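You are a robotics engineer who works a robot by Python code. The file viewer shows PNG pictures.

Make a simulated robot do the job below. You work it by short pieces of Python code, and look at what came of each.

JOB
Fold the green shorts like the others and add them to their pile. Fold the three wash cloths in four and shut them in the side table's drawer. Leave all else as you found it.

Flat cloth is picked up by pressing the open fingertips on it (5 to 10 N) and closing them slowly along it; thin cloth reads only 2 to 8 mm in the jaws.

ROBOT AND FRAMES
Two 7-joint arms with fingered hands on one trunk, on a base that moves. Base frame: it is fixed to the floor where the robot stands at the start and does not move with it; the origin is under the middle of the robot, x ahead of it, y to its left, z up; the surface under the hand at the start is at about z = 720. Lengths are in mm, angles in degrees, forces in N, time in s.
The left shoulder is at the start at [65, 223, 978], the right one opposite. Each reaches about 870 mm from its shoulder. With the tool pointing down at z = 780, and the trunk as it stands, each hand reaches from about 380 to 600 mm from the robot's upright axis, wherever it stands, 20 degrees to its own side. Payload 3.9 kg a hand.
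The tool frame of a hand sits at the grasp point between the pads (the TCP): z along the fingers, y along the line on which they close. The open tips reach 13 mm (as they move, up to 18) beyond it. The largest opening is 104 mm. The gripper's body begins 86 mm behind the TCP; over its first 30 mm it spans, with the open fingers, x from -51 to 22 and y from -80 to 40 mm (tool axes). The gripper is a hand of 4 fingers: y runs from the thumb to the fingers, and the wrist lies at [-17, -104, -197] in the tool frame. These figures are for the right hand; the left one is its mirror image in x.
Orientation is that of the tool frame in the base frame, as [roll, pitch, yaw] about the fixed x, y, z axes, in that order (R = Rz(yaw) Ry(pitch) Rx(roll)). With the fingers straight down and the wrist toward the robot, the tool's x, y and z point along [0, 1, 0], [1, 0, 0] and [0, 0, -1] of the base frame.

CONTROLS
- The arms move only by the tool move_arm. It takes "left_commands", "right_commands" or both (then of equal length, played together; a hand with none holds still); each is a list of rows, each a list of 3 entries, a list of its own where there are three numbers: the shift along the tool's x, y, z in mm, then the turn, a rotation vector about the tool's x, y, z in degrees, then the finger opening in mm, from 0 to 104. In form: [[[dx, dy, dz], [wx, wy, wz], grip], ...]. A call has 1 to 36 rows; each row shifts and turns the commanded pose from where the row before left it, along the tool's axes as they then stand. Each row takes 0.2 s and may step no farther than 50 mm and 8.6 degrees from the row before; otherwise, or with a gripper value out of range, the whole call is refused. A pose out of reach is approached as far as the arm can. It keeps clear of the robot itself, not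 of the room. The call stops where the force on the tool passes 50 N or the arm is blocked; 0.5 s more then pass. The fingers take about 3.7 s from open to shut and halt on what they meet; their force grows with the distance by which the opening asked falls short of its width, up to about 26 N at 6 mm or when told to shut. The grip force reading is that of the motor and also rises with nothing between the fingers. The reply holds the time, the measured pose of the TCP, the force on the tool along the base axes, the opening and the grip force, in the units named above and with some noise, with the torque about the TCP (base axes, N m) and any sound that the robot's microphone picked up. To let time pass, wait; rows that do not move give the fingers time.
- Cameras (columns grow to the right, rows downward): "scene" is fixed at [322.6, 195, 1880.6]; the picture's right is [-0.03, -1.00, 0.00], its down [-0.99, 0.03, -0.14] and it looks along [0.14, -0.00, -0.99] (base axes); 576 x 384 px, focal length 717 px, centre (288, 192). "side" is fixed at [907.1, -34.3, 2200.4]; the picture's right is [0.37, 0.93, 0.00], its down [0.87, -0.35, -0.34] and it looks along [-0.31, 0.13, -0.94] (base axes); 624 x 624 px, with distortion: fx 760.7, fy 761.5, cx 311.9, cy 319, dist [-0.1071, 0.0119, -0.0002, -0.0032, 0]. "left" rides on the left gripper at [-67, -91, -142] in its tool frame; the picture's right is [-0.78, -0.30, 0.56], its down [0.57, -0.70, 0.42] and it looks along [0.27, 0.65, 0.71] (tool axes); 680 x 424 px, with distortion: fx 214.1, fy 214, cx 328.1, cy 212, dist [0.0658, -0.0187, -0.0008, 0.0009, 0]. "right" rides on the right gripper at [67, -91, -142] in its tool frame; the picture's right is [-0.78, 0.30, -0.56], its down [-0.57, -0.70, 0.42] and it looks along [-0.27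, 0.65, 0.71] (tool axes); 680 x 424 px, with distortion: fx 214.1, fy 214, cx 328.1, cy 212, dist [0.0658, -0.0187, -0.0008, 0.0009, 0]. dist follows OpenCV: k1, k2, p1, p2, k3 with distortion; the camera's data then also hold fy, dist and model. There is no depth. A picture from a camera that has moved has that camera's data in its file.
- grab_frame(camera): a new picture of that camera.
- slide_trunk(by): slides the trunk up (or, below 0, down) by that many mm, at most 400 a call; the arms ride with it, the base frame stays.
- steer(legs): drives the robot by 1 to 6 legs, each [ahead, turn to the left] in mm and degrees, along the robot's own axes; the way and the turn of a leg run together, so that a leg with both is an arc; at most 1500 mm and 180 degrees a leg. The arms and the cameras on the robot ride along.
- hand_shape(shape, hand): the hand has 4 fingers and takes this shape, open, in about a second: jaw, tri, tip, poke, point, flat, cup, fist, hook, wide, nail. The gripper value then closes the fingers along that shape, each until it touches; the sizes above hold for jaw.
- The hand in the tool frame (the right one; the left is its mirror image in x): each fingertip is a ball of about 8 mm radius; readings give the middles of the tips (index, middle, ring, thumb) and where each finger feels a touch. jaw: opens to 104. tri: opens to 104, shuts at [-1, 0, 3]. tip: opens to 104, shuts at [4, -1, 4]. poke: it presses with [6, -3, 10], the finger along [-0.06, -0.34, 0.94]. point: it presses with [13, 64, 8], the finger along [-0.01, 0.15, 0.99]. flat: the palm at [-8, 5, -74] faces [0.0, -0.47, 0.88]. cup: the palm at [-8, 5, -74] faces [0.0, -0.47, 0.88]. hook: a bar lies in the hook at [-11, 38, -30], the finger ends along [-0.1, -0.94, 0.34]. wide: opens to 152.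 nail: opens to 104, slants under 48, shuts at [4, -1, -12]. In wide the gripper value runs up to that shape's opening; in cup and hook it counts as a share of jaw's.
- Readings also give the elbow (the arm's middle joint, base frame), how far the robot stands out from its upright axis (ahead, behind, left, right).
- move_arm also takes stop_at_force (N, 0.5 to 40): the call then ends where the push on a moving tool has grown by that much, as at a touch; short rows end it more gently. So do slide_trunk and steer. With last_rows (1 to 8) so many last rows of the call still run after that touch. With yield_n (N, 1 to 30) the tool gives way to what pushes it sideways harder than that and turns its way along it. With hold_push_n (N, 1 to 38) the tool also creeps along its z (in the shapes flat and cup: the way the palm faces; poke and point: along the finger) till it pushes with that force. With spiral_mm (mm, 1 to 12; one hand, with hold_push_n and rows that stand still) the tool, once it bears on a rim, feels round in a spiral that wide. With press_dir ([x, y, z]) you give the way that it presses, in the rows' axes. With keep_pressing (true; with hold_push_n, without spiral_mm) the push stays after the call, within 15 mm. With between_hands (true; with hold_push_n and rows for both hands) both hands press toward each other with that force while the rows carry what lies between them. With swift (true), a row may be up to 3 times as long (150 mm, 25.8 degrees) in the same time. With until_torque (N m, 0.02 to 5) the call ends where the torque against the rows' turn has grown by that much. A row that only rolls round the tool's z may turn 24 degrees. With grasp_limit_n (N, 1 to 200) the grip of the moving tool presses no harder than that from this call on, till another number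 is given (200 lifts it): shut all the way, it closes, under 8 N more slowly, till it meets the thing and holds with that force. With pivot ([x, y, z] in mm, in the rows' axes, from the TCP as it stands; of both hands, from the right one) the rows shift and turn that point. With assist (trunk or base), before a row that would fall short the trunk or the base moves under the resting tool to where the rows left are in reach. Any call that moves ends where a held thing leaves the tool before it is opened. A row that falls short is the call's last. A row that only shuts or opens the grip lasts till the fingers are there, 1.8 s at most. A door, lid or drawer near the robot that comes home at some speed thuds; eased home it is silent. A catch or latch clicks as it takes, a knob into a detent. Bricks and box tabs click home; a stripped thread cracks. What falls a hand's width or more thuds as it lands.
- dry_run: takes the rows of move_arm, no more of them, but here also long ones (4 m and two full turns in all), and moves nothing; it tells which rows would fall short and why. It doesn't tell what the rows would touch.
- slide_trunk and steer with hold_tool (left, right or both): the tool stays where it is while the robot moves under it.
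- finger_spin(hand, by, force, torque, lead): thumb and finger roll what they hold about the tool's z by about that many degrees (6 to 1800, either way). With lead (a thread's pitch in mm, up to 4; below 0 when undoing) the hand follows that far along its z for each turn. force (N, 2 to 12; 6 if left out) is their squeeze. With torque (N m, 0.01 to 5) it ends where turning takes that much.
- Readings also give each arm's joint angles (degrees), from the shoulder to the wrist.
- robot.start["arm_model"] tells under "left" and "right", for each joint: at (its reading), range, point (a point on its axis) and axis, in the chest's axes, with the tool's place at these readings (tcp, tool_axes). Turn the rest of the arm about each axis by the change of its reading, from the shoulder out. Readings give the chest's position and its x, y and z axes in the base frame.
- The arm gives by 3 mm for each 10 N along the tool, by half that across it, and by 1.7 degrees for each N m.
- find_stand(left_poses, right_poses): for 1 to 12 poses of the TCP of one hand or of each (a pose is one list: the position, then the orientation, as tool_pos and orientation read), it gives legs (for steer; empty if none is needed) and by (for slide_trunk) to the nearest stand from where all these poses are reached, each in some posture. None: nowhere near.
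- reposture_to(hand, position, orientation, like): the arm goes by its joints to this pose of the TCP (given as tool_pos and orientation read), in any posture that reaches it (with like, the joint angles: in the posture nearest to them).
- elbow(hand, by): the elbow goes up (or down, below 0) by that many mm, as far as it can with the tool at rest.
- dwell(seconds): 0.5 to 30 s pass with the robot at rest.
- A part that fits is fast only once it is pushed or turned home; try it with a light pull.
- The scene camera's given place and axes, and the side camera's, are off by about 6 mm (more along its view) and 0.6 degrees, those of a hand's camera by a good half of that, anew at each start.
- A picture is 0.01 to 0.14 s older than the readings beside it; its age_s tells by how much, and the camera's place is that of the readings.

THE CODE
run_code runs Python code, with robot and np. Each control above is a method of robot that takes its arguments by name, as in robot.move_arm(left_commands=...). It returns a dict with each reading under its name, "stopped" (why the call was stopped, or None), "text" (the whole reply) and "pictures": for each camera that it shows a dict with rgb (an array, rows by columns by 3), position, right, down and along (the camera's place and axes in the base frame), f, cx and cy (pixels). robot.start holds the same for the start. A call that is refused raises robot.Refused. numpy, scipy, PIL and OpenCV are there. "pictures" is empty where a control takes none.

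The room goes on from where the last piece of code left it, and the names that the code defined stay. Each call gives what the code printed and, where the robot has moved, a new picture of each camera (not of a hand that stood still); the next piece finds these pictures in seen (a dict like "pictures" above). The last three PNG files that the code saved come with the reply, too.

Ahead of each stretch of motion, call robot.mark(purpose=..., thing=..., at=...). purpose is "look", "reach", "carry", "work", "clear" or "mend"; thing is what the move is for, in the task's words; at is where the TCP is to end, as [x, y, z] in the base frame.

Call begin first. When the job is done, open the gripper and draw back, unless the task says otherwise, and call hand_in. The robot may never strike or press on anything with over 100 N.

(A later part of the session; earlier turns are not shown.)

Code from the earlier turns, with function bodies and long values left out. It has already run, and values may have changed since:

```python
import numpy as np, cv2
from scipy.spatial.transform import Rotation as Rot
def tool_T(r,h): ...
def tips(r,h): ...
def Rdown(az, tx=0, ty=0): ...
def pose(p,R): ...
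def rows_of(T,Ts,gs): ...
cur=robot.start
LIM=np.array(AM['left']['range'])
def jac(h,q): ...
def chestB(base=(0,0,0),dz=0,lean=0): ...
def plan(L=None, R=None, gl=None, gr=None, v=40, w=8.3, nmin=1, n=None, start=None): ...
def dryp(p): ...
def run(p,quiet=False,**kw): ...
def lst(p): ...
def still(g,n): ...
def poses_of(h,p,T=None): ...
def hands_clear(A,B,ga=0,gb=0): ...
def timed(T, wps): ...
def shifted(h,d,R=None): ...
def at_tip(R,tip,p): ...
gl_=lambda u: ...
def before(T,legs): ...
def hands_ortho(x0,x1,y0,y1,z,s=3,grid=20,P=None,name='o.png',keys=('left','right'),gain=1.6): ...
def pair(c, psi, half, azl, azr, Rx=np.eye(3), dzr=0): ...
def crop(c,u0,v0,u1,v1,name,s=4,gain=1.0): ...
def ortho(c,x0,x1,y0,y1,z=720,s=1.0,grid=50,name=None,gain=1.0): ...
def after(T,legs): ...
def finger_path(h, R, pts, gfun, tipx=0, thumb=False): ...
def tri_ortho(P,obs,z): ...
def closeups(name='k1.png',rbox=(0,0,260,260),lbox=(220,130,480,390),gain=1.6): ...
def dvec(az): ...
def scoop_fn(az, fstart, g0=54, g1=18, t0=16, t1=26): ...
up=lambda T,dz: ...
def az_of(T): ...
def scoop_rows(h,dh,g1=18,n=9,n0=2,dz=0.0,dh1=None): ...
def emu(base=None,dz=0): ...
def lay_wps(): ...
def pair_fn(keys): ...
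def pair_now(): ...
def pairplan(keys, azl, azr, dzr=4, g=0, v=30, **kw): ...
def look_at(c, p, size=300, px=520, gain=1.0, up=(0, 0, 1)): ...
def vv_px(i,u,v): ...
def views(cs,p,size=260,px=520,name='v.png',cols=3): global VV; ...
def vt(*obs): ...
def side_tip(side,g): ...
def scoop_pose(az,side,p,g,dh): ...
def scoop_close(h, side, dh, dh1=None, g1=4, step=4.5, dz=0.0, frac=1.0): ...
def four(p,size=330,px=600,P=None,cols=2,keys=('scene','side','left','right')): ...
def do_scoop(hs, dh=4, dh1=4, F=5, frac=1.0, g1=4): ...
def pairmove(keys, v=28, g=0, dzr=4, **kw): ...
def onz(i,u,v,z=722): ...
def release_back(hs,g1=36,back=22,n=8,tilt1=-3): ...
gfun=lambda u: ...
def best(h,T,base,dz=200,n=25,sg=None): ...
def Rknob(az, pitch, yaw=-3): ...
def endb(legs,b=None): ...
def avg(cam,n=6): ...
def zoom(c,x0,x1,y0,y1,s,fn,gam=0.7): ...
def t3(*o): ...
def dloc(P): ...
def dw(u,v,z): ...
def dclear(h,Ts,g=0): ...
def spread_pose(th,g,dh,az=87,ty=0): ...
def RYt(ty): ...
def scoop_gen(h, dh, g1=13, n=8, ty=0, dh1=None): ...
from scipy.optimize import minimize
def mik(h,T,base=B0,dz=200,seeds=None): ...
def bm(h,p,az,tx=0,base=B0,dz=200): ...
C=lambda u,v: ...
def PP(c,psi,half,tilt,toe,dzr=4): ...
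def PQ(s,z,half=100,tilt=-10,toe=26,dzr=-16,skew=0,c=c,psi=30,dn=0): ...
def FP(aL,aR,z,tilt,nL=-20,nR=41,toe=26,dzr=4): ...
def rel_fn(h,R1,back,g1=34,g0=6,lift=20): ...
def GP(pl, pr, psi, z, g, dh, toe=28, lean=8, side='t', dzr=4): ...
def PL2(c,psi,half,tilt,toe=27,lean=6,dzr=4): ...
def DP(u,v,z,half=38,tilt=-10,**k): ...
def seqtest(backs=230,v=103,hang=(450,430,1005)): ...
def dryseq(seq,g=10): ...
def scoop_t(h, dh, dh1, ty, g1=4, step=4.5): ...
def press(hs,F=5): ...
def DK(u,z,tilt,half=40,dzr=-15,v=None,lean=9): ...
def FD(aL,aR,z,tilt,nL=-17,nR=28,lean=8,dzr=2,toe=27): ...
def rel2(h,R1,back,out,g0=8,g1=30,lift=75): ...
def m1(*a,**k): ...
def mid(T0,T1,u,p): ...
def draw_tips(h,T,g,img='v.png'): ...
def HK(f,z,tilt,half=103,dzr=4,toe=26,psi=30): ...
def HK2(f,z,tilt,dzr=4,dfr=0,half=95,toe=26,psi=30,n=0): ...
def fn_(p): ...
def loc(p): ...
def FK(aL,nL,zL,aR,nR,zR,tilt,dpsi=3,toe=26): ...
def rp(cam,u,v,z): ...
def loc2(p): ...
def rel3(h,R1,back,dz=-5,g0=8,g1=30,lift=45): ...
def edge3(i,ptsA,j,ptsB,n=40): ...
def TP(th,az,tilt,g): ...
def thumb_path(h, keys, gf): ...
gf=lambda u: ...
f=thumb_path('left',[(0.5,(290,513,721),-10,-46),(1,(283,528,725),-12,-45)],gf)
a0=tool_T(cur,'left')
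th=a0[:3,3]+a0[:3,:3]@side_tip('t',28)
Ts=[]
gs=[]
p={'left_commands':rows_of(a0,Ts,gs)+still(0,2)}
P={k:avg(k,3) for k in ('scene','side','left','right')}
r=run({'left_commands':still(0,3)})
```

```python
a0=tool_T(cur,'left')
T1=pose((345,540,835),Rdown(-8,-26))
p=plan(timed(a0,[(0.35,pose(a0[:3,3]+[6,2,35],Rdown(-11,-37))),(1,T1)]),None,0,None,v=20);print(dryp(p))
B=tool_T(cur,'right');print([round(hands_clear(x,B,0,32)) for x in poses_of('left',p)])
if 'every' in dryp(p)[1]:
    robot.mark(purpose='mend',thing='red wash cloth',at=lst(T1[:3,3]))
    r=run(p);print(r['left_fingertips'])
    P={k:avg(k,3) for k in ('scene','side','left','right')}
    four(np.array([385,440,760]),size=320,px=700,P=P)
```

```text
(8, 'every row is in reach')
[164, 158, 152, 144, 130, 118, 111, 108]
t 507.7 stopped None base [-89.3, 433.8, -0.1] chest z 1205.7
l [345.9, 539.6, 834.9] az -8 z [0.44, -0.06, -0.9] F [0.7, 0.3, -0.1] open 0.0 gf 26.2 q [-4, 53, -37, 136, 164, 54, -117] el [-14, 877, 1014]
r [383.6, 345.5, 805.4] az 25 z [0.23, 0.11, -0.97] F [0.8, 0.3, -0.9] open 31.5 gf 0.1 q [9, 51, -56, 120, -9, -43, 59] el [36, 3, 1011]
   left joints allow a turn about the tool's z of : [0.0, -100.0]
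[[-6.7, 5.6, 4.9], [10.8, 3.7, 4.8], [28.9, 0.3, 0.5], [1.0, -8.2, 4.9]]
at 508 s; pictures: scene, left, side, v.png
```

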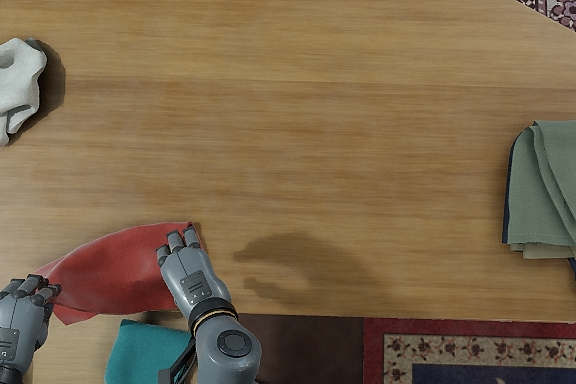

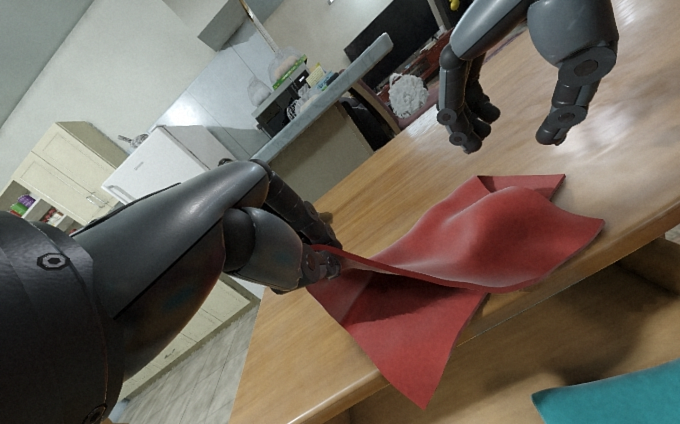

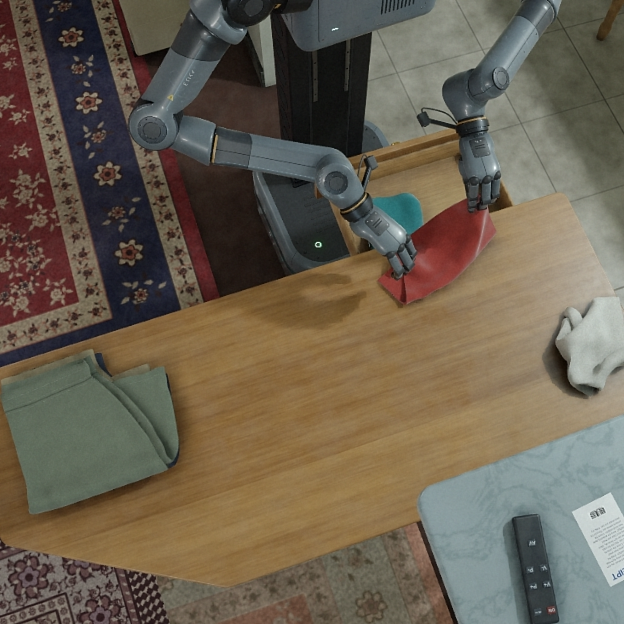

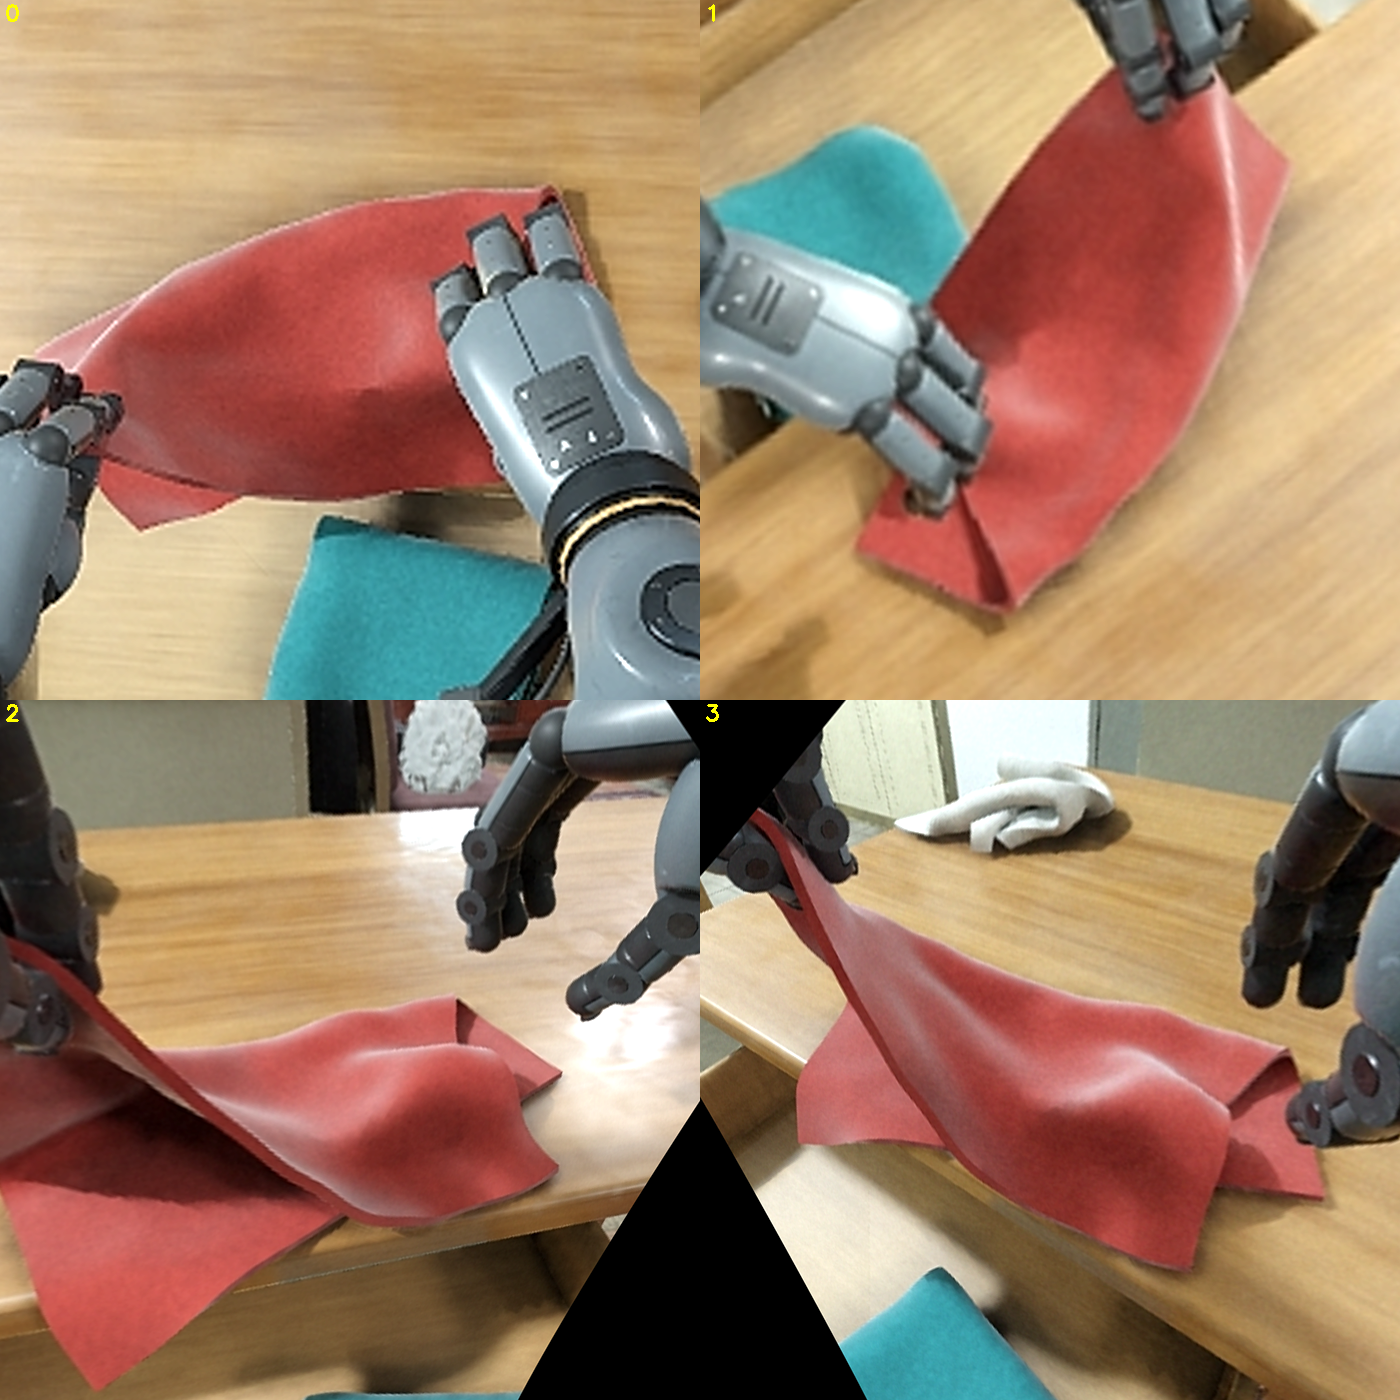

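```python
print('A',vt((2,557,1170),(3,1193,1269)),onz(3,1193,1269,724),onz(2,557,1170,721))
print('LR',vt((2,562,1077),(3,1324,1198)),onz(3,1324,1198,724),onz(1,857,548,720))
print('LL',vt((2,100,1390),(3,800,1143)),vt((2,100,1390),(0,140,529)))
print('side edge');_=edge3(2,[(535,1145),(520,1100),(505,1060),(460,1045)],3,[(1193,1265),(1205,1220),(1218,1170),(1229,1115),(1190,1085),(1150,1058)])
print('top edge');_=edge3(2,[(520,1193),(470,1212),(400,1225),(330,1205),(250,1140)],3,[(1193,1269),(1130,1255),(1060,1228),(990,1190),(940,1135),(890,1060),(850,990)])
print('scene');_=edge3(0,[(470,486),(400,495),(320,502),(240,495),(170,478)],2,[(557,1170),(520,1193),(470,1212),(400,1225),(330,1205),(250,1140),(170,1075),(100,1010)])
print('table edge (right cam)',[onz(3,u,v,719).round() for u,v in ((1130,1275),(1250,1345))])
```

```text
A (array([344.1, 347.4, 702.3]), array([6.8, 6.8])) [340.7 349.4 724. ] [324.1 360.3 721. ]
LR (array([405.5, 306.4, 703.2]), array([7.7, 7.7])) [398.6 311.2 724. ] [384.8 320.  720. ]
LL (array([311.9, 568.3, 673.8]), array([6.3, 6.3])) (array([300.5, 563. , 684.4]), array([0.1, 0.1]))
side edge
(535, 1145) [1193. 1265.] (array([354.1, 349.3, 701.1]), array([0.3, 0.3]))
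(520, 1100) [1207. 1212.] (array([370.8, 352.3, 718.2]), array([0.5, 0.5]))
(505, 1060) [1220. 1160.] (array([387.6, 355.3, 732.9]), array([0.1, 0.1]))
(460, 1045) [1227. 1125.] (array([428.8, 359. , 710.8]), array([0.8, 0.8]))
top edge
(520, 1193) [1135. 1256.] (array([337.6, 371. , 700.4]), array([6.7, 6.7]))
(470, 1212) [1135. 1256.] (array([365. , 375.6, 645.6]), array([5., 5.]))
(400, 1225) [1082. 1236.] (array([374.6, 411.4, 625. ]), array([0., 0.]))
(330, 1205) [ 963. 1160.] (array([339.5, 461.8, 712.4]), array([0.3, 0.3]))
(250, 1140) [ 894. 1066.] (array([339. , 491.2, 763.7]), array([0.3, 0.3]))
scene
(470, 486) [ 489. 1205.] (array([322.3, 392.8, 709.9]), array([0.2, 0.2]))
(400, 495) [ 422. 1221.] (array([318.6, 426.1, 715.2]), array([0.7, 0.7]))
(320, 502) [ 346. 1210.] (array([315.7, 459.6, 740. ]), array([1., 1.]))
(240, 495) [ 262. 1150.] (array([319.2, 487.5, 779.3]), array([0.7, 0.7]))
(170, 478) [ 176. 1080.] (array([326.8, 510.3, 809.7]), array([0.5, 0.5]))
table edge (right cam) [array([328., 370., 719.]), array([328., 323., 719.])]
at 508 s; pictures: none, as the robot has not moved
```

```python
e1=onz(3,1324,1198,724);e2=onz(3,1218,1187,724);e3=onz(3,943,1147,724);print(e1,e2,e3)
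print('top edge R frame',[onz(3,u,v,727).round() for u,v in ((1130,1255),(1060,1228))])
print('side edge at z',[(z,onz(3,1207,1212,z).round()) for z in (730,738,745)],[(z,onz(3,1229,1115,z).round()) for z in (745,755)])
b1=tuple(cur['robot x, y, heading'])
def fing_pose(f,az,dh,g,roll=0):
    S=scoop_pose(az,'t',(0,0,0),g,dh)@RYt(roll);return at_tip(S[:3,:3],side_tip('f',g),f)
TA=fing_pose((360,382,738),35,24,56);print(TA[:3,3]+TA[:3,:3]@side_tip('t',56))
La=tool_T(cur,'left');print(hands_clear(La,TA,0,56),mik('right',TA,b1,226),mik('left',La,b1,226))
TAe=fing_pose((323,352,732),35,14,4);print(hands_clear(La,TAe,0,4),mik('right',TAe,b1,226),dclear('right',[TA],56),dclear('right',[TAe],4))
k1=PP((400,440,850),20,103,-15,26);k2=PP((540,515,805),22,103,-10,26);k3=PP((410,460,750),22,103,-24,26)
print(dryseq([(La,TA),(La,TAe),k1,k2,k3]))
```

```text
[398.6 311.2 724. ] [380.6 351.9 724. ] [335.4 468.6 724. ]
top edge R frame [array([332., 372., 727.]), array([328., 401., 727.])]
side edge at z [(730, array([363., 352., 730.])), (738, array([358., 353., 738.])), (745, array([353., 353., 745.]))] [(745, array([403., 359., 745.])), (755, array([394., 359., 755.]))]
[303.5 342.4 714. ]
132.07974063199507 (38, [29, 60, -89, 106, -53, -31, 113]) (19, [-24, 25, -39, 125, -41, -40, 52])
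172.16381981396748 (18, [36, 55, -108, 91, -90, -61, 154]) {'top': 0, 'rwall': 41, 'lwall': 303, 'front': 164, 'panel': 144} {'top': -6, 'rwall': 45, 'lwall': 333, 'front': 85, 'panel': 65}
left hand would fall short: row 3, 4, 5 (row 3: joint 5 at its end (1 is at the shoulder); short by 24.0 mm and 14.0 degrees; another posture of the arm reaches the last pose; with assist the robot looks for a place from which the rows are in reach)
at 508 s; pictures: scene, side
```

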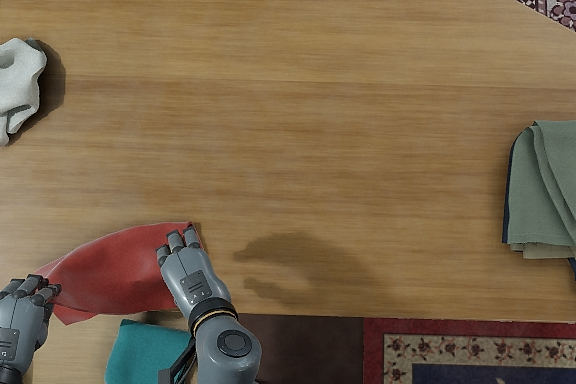

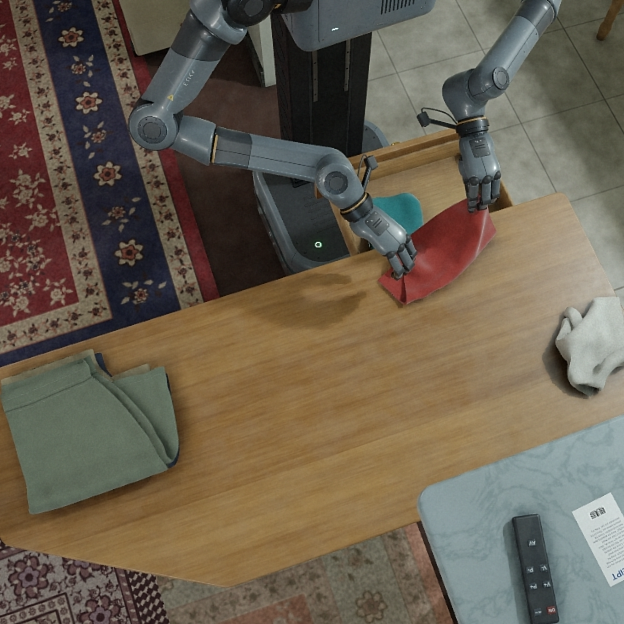

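```python
def mik2(h,T,base,dz,q0):
    Tc=np.linalg.inv(chestB(base,dz,0))@T
    def con(x):
        Pp,R,J,pts=jac(h,x[:7]);return np.r_[Tc[:3,3]-Pp,200*Rot.from_matrix(Tc[:3,:3]@R.T).as_rotvec()]/10
    def cj(x):
        J=jac(h,x[:7])[2];return np.c_[-J*np.pi/180/10,np.zeros(6)]
    Aq=np.r_[np.c_[np.eye(7),-np.ones(7)],np.c_[-np.eye(7),-np.ones(7)]];bq=np.r_[-LIM[:,0],LIM[:,1]]
    o=minimize(lambda x:-x[7],np.r_[q0,-20],jac=lambda x:np.r_[np.zeros(7),-1.],constraints=[{'type':'eq','fun':con,'jac':cj},{'type':'ineq','fun':lambda x:Aq@x+bq,'jac':lambda x:Aq}],method='SLSQP',options={'maxiter':80})
    return (round(o.x[7]),np.round(o.x[:7]).astype(int).tolist(),round(float(np.abs(con(o.x)).max()),2))
q0=np.array(cur['left_joint angles'],float)
print(mik2('left',La,b1,226,q0))
for toe in (26,36):
  for tl in (-15,-30):
    k1=PP((400,440,850),20,103,tl,toe);k2=PP((540,515,805),22,103,tl+5,toe);k3=PP((410,460,750),22,103,tl-8,toe)
    print(toe,tl,[mik2('left',k[0],b1,226,np.array([-10,30,-40,120,140,50,-110.])) for k in (k1,k2,k3)])
    print('   ',dryseq([k1,k2,k3])[:150])
```

```text
(1, [11, 61, -51, 137, 163, 62, -104], 0.0)
26 -15 [(-6, [-21, 3, -16, 133, 170, 62, -178], 0.0), (-19, [4, 0, 6, 102, 183, 60, -191], 0.0), (9, [-13, 28, -30, 120, 155, 51, -139], 0.0)]
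    left hand would fall short: row 1, 2, 3 (row 1: joint 5 at its end (1 is at the shoulder); short by 24.0 mm and 14.0 degrees; another posture of the a
26 -30 [(10, [-24, 13, -24, 134, 153, 48, -162], 0.0), (-10, [3, 25, -16, 107, 174, 48, -156], 0.0), (27, [-31, 4, -22, 117, 126, 24, -144], 0.0)]
    left hand would fall short: row 2 (row 2: joint 5 at its end (1 is at the shoulder); short by 80.0 mm and 2.0 degrees; another posture of the arm reac
36 -15 [(-17, [-19, 6, -13, 131, 181, 62, -189], 0.0), (-29, [5, 4, 6, 100, 193, 60, -201], 0.0), (1, [0, 44, -40, 120, 163, 53, -133], 0.0)]
    left hand would fall short: row 1, 2, 3 (row 1: joint 5 at its end (1 is at the shoulder); short by 24.0 mm and 17.0 degrees; another posture of the a
36 -30 [(1, [-8, 38, -31, 135, 163, 59, -149], 0.0), (-19, [60, 63, -87, 107, 183, 51, -97], 0.0), (25, [-23, 19, -27, 119, 136, 31, -147], 0.0)]
    left hand would fall short: row 2, 3 (row 2: joint 5 at its end (1 is at the shoulder); short by 140.0 mm and 6.0 degrees; another posture of the arm
at 508 s; pictures: scene, side
```

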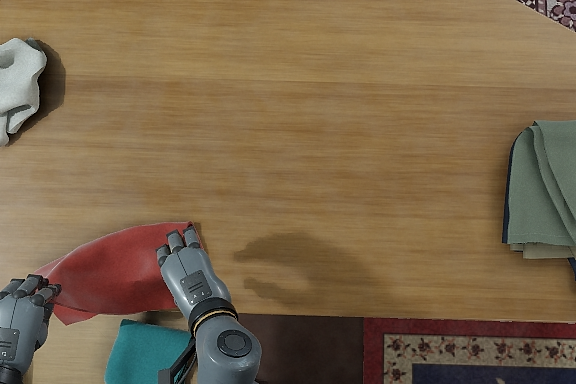

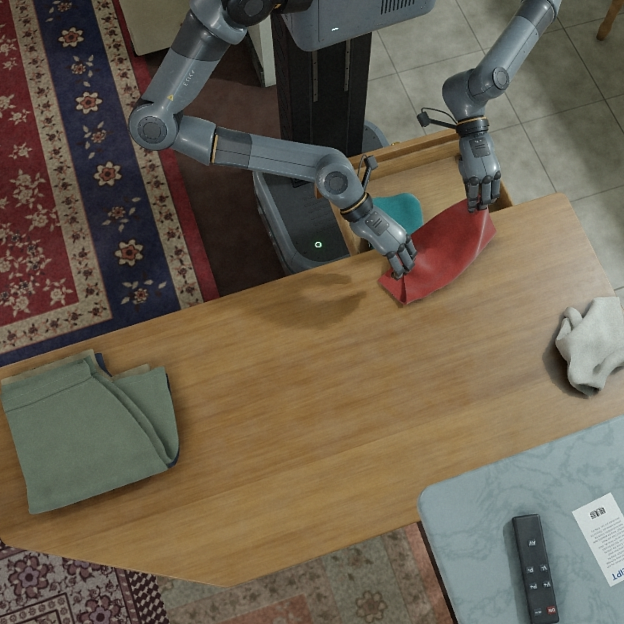

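```python
for az,tl in ((-5,-38),(5,-38),(-5,-45),(5,-45),(15,-40),(15,-30)):
    k1=pose((390,560,850),Rdown(az,tl));k2=pose((495,605,805),Rdown(az,tl));k3=pose((420,570,800),Rdown(az,tl));k4=pose((372,555,750),Rdown(az-3,-30))
    p=plan([k1,k2,k3,k4],None,0,None,v=30)
    print(az,tl,[mik2('left',k,b1,226,np.array([-10,30,-40,120,140,50,-110.]))[0] for k in (k1,k2,k3,k4)],dryp(p)[1][:170])
```

```text
-5 -38 [12, 15, 22, 19] every row is in reach
5 -38 [14, 17, 24, 24] every row is in reach
-5 -45 [16, 31, 26, 19] every row is in reach
5 -45 [17, 34, 26, 24] every row is in reach
15 -40 [15, 32, 26, 26] every row is in reach
15 -30 [13, 14, 24, 26] every row is in reach
at 508 s; pictures: scene, side
```

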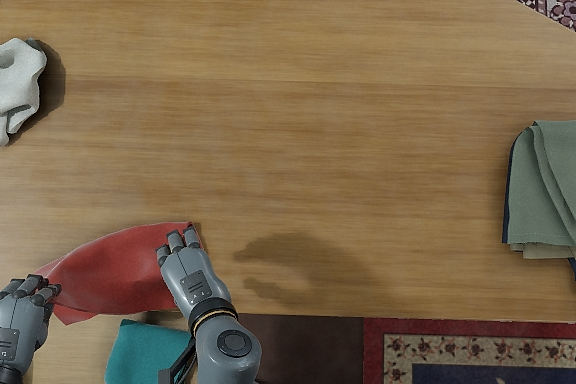

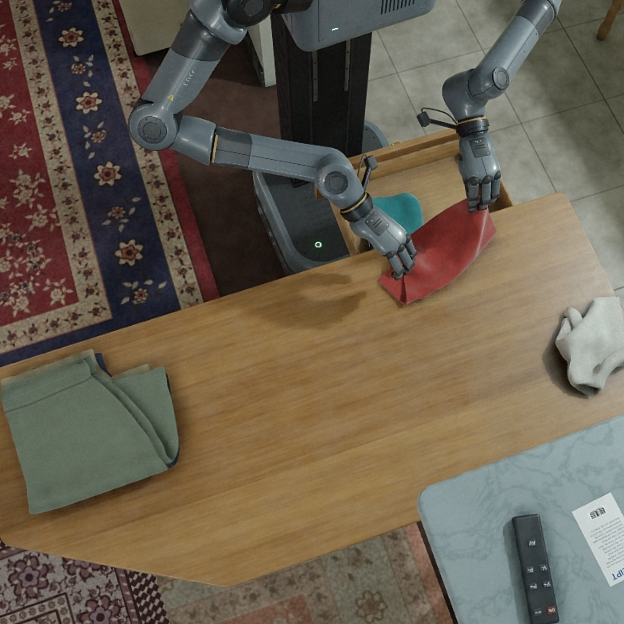

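```python
TA=fing_pose((360,382,742),35,24,54,roll=-4)
b0=tool_T(cur,'right')
p=plan(None,timed(b0,[(0.6,pose(TA[:3,3]+[-3,-3,32],TA[:3,:3])),(1,TA)]),None,54,v=20);print(dryp(p))
if 'every' in dryp(p)[1]:
    robot.mark(purpose='mend',thing='red wash cloth',at=lst(TA[:3,3]))
    r=run(p);print(tips(cur,'right').round(),r['right_torque'])
    P={k:avg(k,3) for k in ('scene','side','left','right')}
    four(np.array([345,365,730]),size=170,px=650,P=P)
```

```text
(8, 'every row is in reach')
t 510.4 stopped None base [-89.4, 433.8, -0.1] chest z 1205.4
l [346.0, 539.5, 834.9] az -8 z [0.44, -0.06, -0.9] F [0.7, 0.1, 0.0] open 0.0 gf 26.1 q [-4, 53, -37, 136, 164, 54, -117] el [-14, 877, 1014]
r [332.4, 362.6, 733.4] az 35 z [0.33, 0.15, -0.93] F [1.0, -0.1, -0.9] open 51.8 gf 0.0 q [-6, 44, -54, 108, -36, -23, 62] el [-33, 29, 979]
   right joints allow a turn about the tool's z of : [80.0, -240.0]
[[354. 390. 740.]
 [367. 373. 743.]
 [377. 353. 748.]
 [306. 344. 718.]] [0.07, 0.01, 0.1]
at 510 s; pictures: scene, right, side, v.png
```

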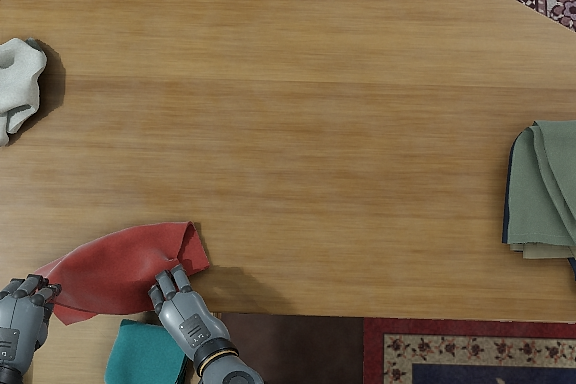

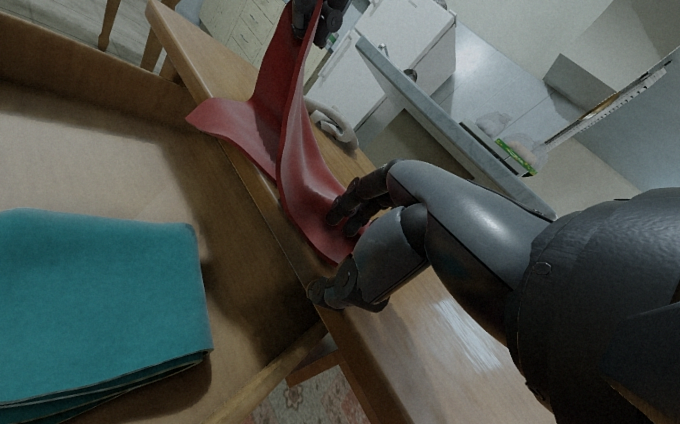

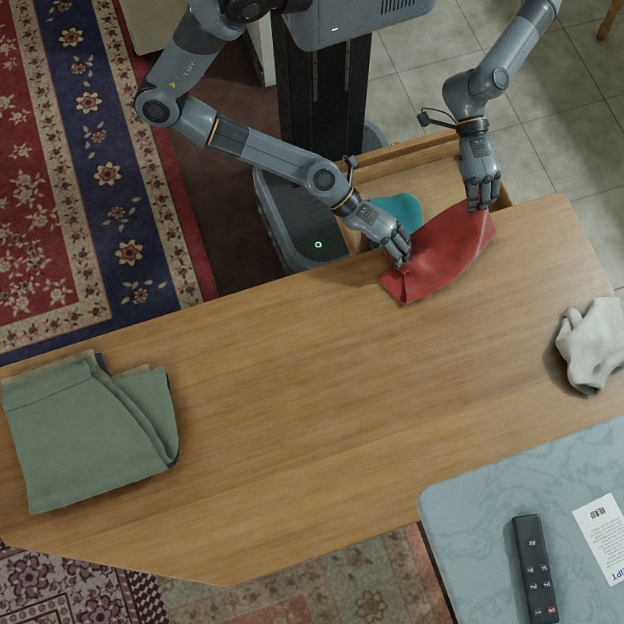

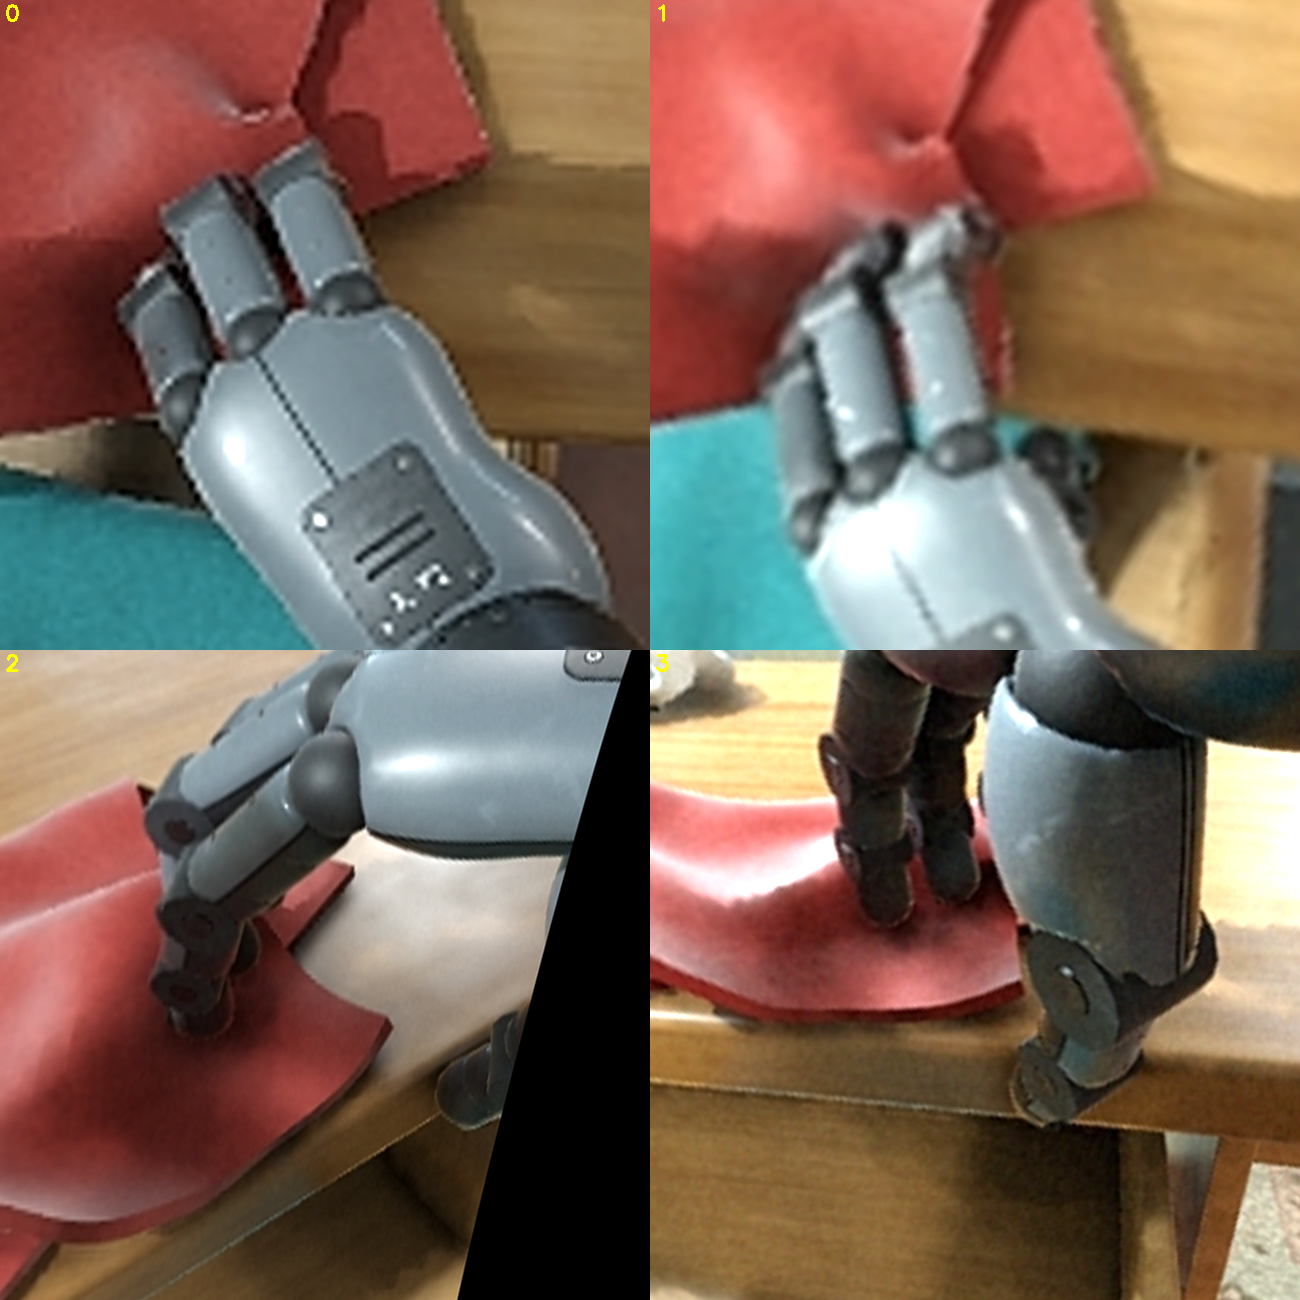

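```python
print('A',vt((2,390,1020),(1,1012,390)),'thumb',vt((2,465,1090),(1,1048,458)),'index',vt((2,200,1010),(3,885,900)))
print('edge R',[onz(3,u,v,z).round() for u,v,z in ((800,1015,727),(950,1008,728),(1020,992,731))])
print('table edge R (lower)',[onz(3,u,v,701).round() for u,v in ((700,1090),(1000,1115),(1250,1137))],'upper',[onz(3,u,v,720).round() for u,v in ((700,1018),(1250,1070))])
press(['right'],2.5);print(tips(cur,'right').round(1),cur['right_torque'],cur['right_opening'])
```

```text
A (array([326. , 357.5, 723.2]), array([1.1, 1.1])) thumb (array([303.2, 351. , 710.8]), array([1.4, 1.4])) index (array([355.5, 395.1, 739. ]), array([7.3, 7.3]))
edge R [array([327., 407., 727.]), array([332., 370., 728.]), array([336., 353., 731.])]
table edge R (lower) [array([326., 437., 701.]), array([324., 357., 701.]), array([322., 295., 701.])] upper [array([333., 436., 720.]), array([324., 298., 720.])]
right pressed [-0.9, -0.7, 1.8] [735.2 736.6 711.6] [None, None, None, [-4.8, -30.8, 4.7]]
[[357.2 390.9 735.2]
 [368.9 373.7 736.6]
 [378.9 353.6 741.1]
 [308.3 344.7 711.6]] [0.14, 0.01, 0.09] 55.0
at 513 s; pictures: scene, right, side
```

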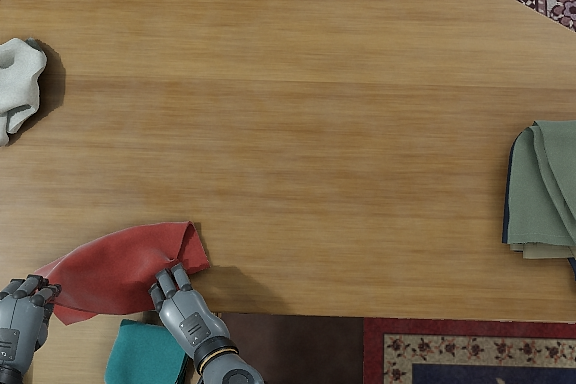

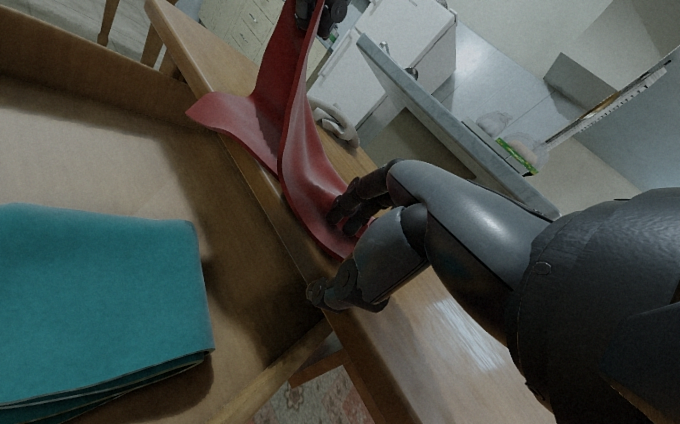

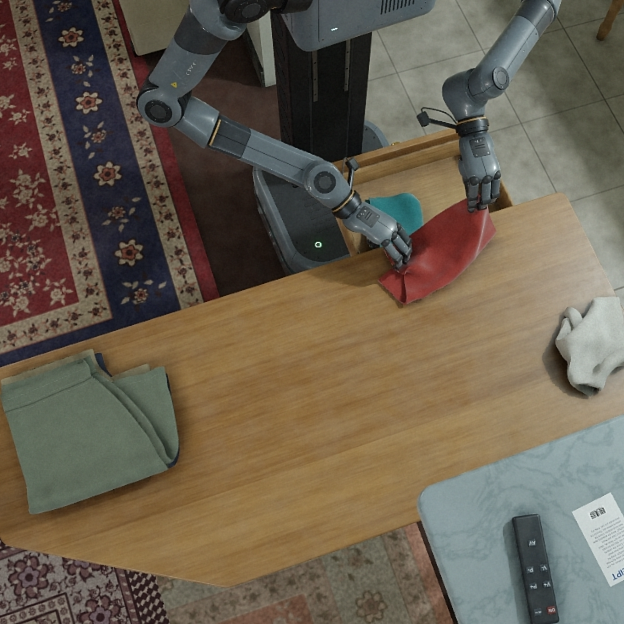

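```python
def conveyor(h,th0,th1,g0,g1=4,zf=None,zf1=None,roll=0,step=4.4,az=None):
    T=tool_T(cur,h);f0=T[:3,3]+T[:3,:3]@side_tip('f',g0);zf=f0[2] if zf is None else zf;zf1=zf if zf1 is None else zf1
    az=az_of(T@RYt(-roll)) if az is None else az
    n=int(np.ceil((g0-g1)/step));Ts=[];gs=[]
    for i in range(n+1):
        u=i/n;g=g0+(g1-g0)*u;w=max(0,(u-0.45)/0.55);th=np.array(th0)+(np.array(th1)-th0)*w
        z=zf+(zf1-zf)*max(0,(u-0.75)/0.25)
        S=scoop_pose(az,'t',(0,0,0),g,z-th[2])@RYt(roll)
        Ts.append(at_tip(S[:3,:3],side_tip('t',g),th));gs.append(g if g>=12 else 0)
    return {h+'_commands':rows_of(T,Ts,gs)+still(0,5)},Ts
p,Ts=conveyor('right',(304,341.7,712),(303.5,341.3,720),55,zf=734.9,zf1=733.5,roll=-2)
print(dryp(p),max(np.linalg.norm(q[1]) for q in p['right_commands']))
print([(T[:3,3]+T[:3,:3]@side_tip('f',g)).round().tolist() for T,g in zip(Ts,np.linspace(55,4,len(Ts)))][::3])
if 'every' in dryp(p)[1]:
    r=run(p);print(tips(cur,'right').round(),r['right_fingertips'],r.get('right_touch'))
    P={k:avg(k,3) for k in ('scene','side','left','right')}
    four(np.array([315,355,730]),size=150,px=650,P=P)
```

```text
(18, 'every row is in reach') 3.7424508802250505
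[[360.0, 381.0, 735.0], [349.0, 373.0, 735.0], [337.0, 365.0, 735.0], [327.0, 358.0, 735.0], [317.0, 351.0, 734.0]]
t 516.9 stopped None base [-89.4, 433.8, -0.1] chest z 1205.8
l [345.7, 539.4, 835.0] az -8 z [0.44, -0.06, -0.9] F [1.0, 0.3, -0.4] open 0.0 gf 25.2 q [-4, 52, -37, 136, 164, 54, -117] el [-14, 877, 1014]
r [308.7, 344.3, 729.1] az 36 z [0.59, 0.37, -0.72] F [-0.7, -0.4, -0.5] open 8.2 gf 5.6 q [-33, 9, -20, 94, -49, 28, 39] el [-165, 188, 951]
   left_mean force : [0.86, 0.41, -0.32]
   right_mean force : [0.31, -0.07, -0.74]
   right_touch : [None, None, None, [-4.5, -9.1, 10.5]]
   right joints allow a turn about the tool's z of : [20.0, -300.0]
[[312. 357. 734.]
 [323. 341. 736.]
 [329. 323. 734.]
 [304. 342. 721.]] [[8.3, 10.3, 3.1], [-10.5, 11.7, 2.7], [-29.4, 6.4, 0.9], [1.2, -9.1, 2.3]] [None, None, None, [-4.5, -9.1, 10.5]]
at 517 s; pictures: scene, right, side, v.png
```

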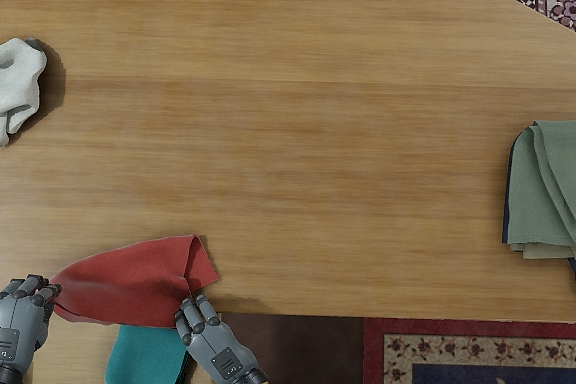

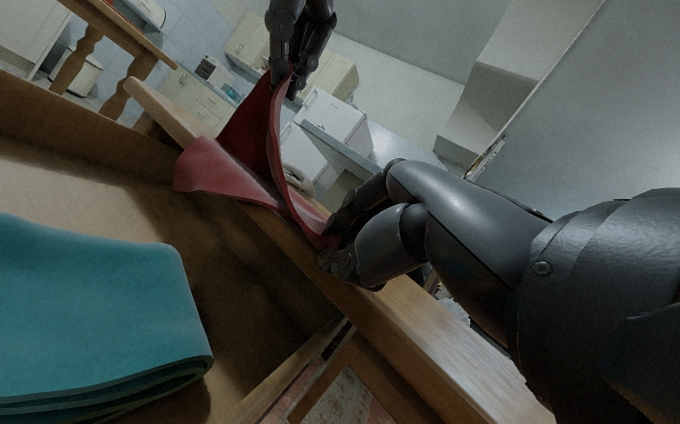

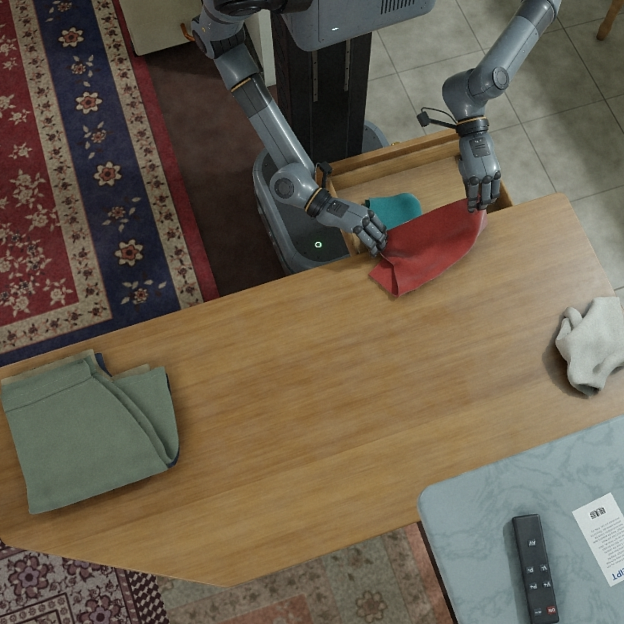

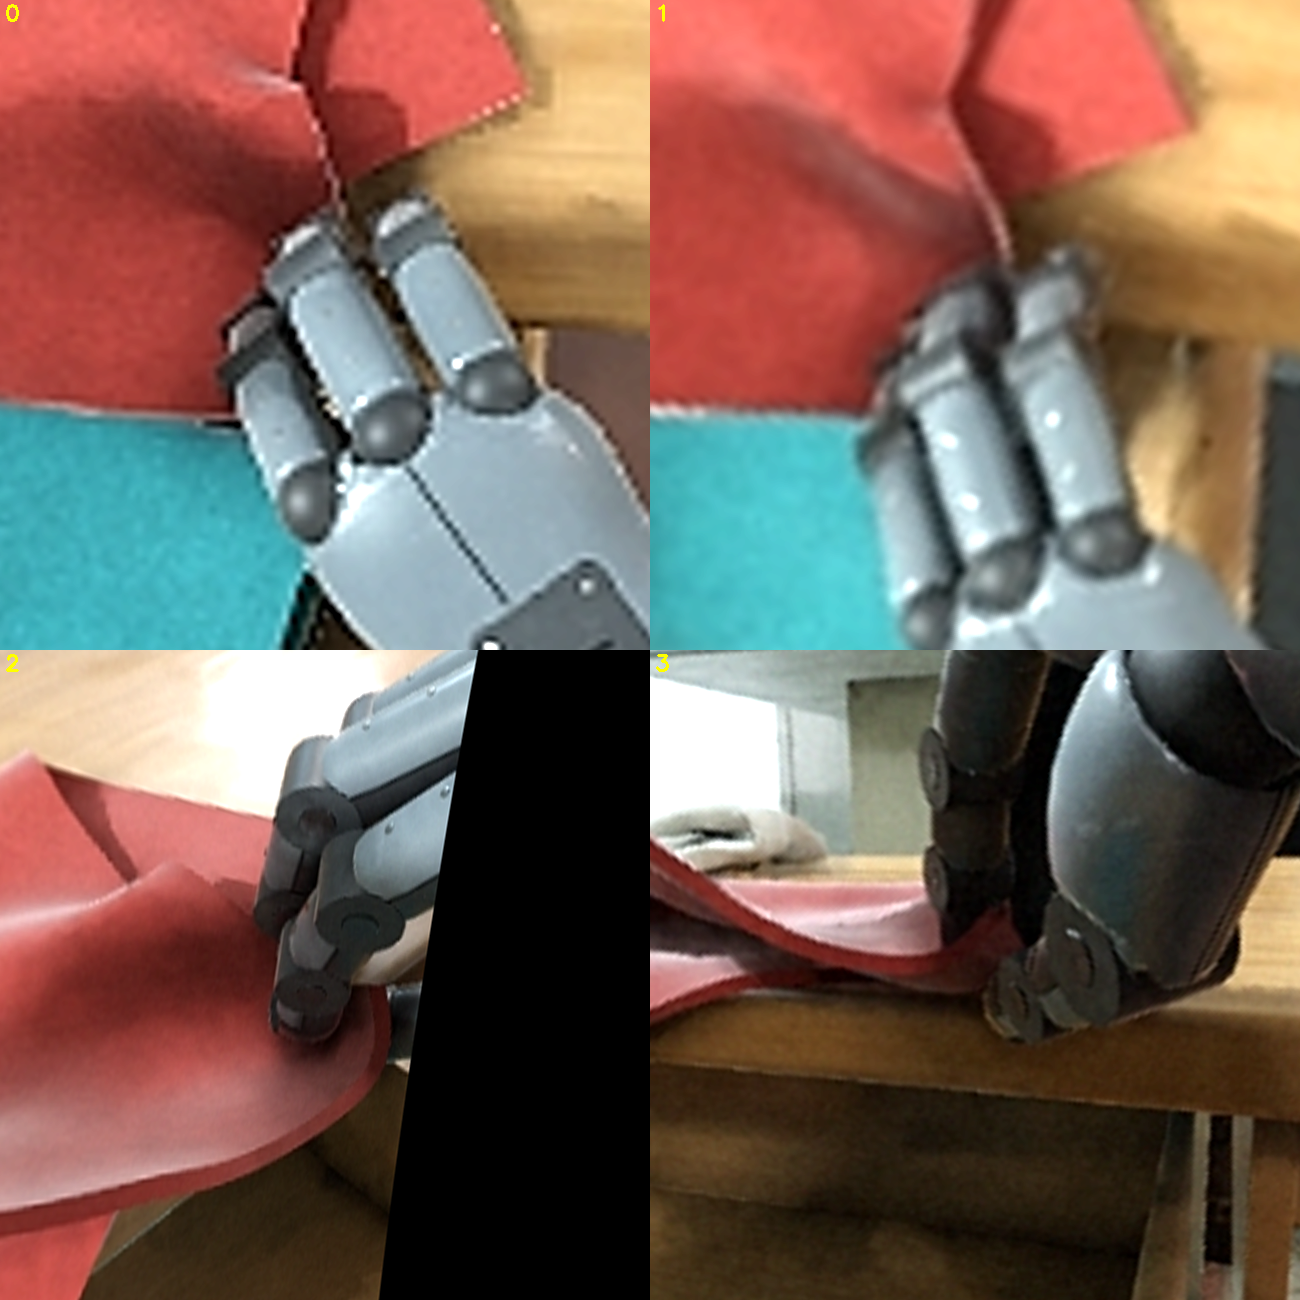

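```python
b0=tool_T(cur,'right');T1=pose(b0[:3,3]+[-2,-1,2.5],b0[:3,:3])
r=run({'right_commands':rows_of(b0,[T1],[0])+still(0,4)});print(r['right_fingertips'],r.get('right_touch'))
P={k:avg(k,3) for k in ('scene','side','left','right')}
four(np.array([350,440,745]),size=330,px=650,P=P)
```

```text
t 518.4 stopped None base [-89.4, 433.8, -0.1] chest z 1205.9
l [346.0, 539.5, 834.9] az -8 z [0.44, -0.06, -0.9] F [1.0, 0.3, -0.4] open 0.0 gf 25.9 q [-4, 52, -37, 136, 164, 54, -117] el [-14, 877, 1014]
r [307.2, 344.0, 730.6] az 36 z [0.59, 0.37, -0.72] F [1.3, 0.1, -0.9] open 4.6 gf 8.4 q [-33, 10, -22, 95, -47, 26, 38] el [-167, 182, 953]
   left_mean force : [0.87, 0.38, -0.35]
   right_mean force : [1.47, 0.23, -0.77]
   right_touch : [None, None, None, [-6.1, -6.8, 11.2]]
   right joints allow a turn about the tool's z of : [20.0, -300.0]
[[8.9, 9.1, 3.0], [-11.7, 6.8, 2.0], [-30.5, 5.1, 0.7], [-0.3, -6.2, 0.9]] [None, None, None, [-6.1, -6.8, 11.2]]
at 518 s; pictures: scene, right, side, v.png
```

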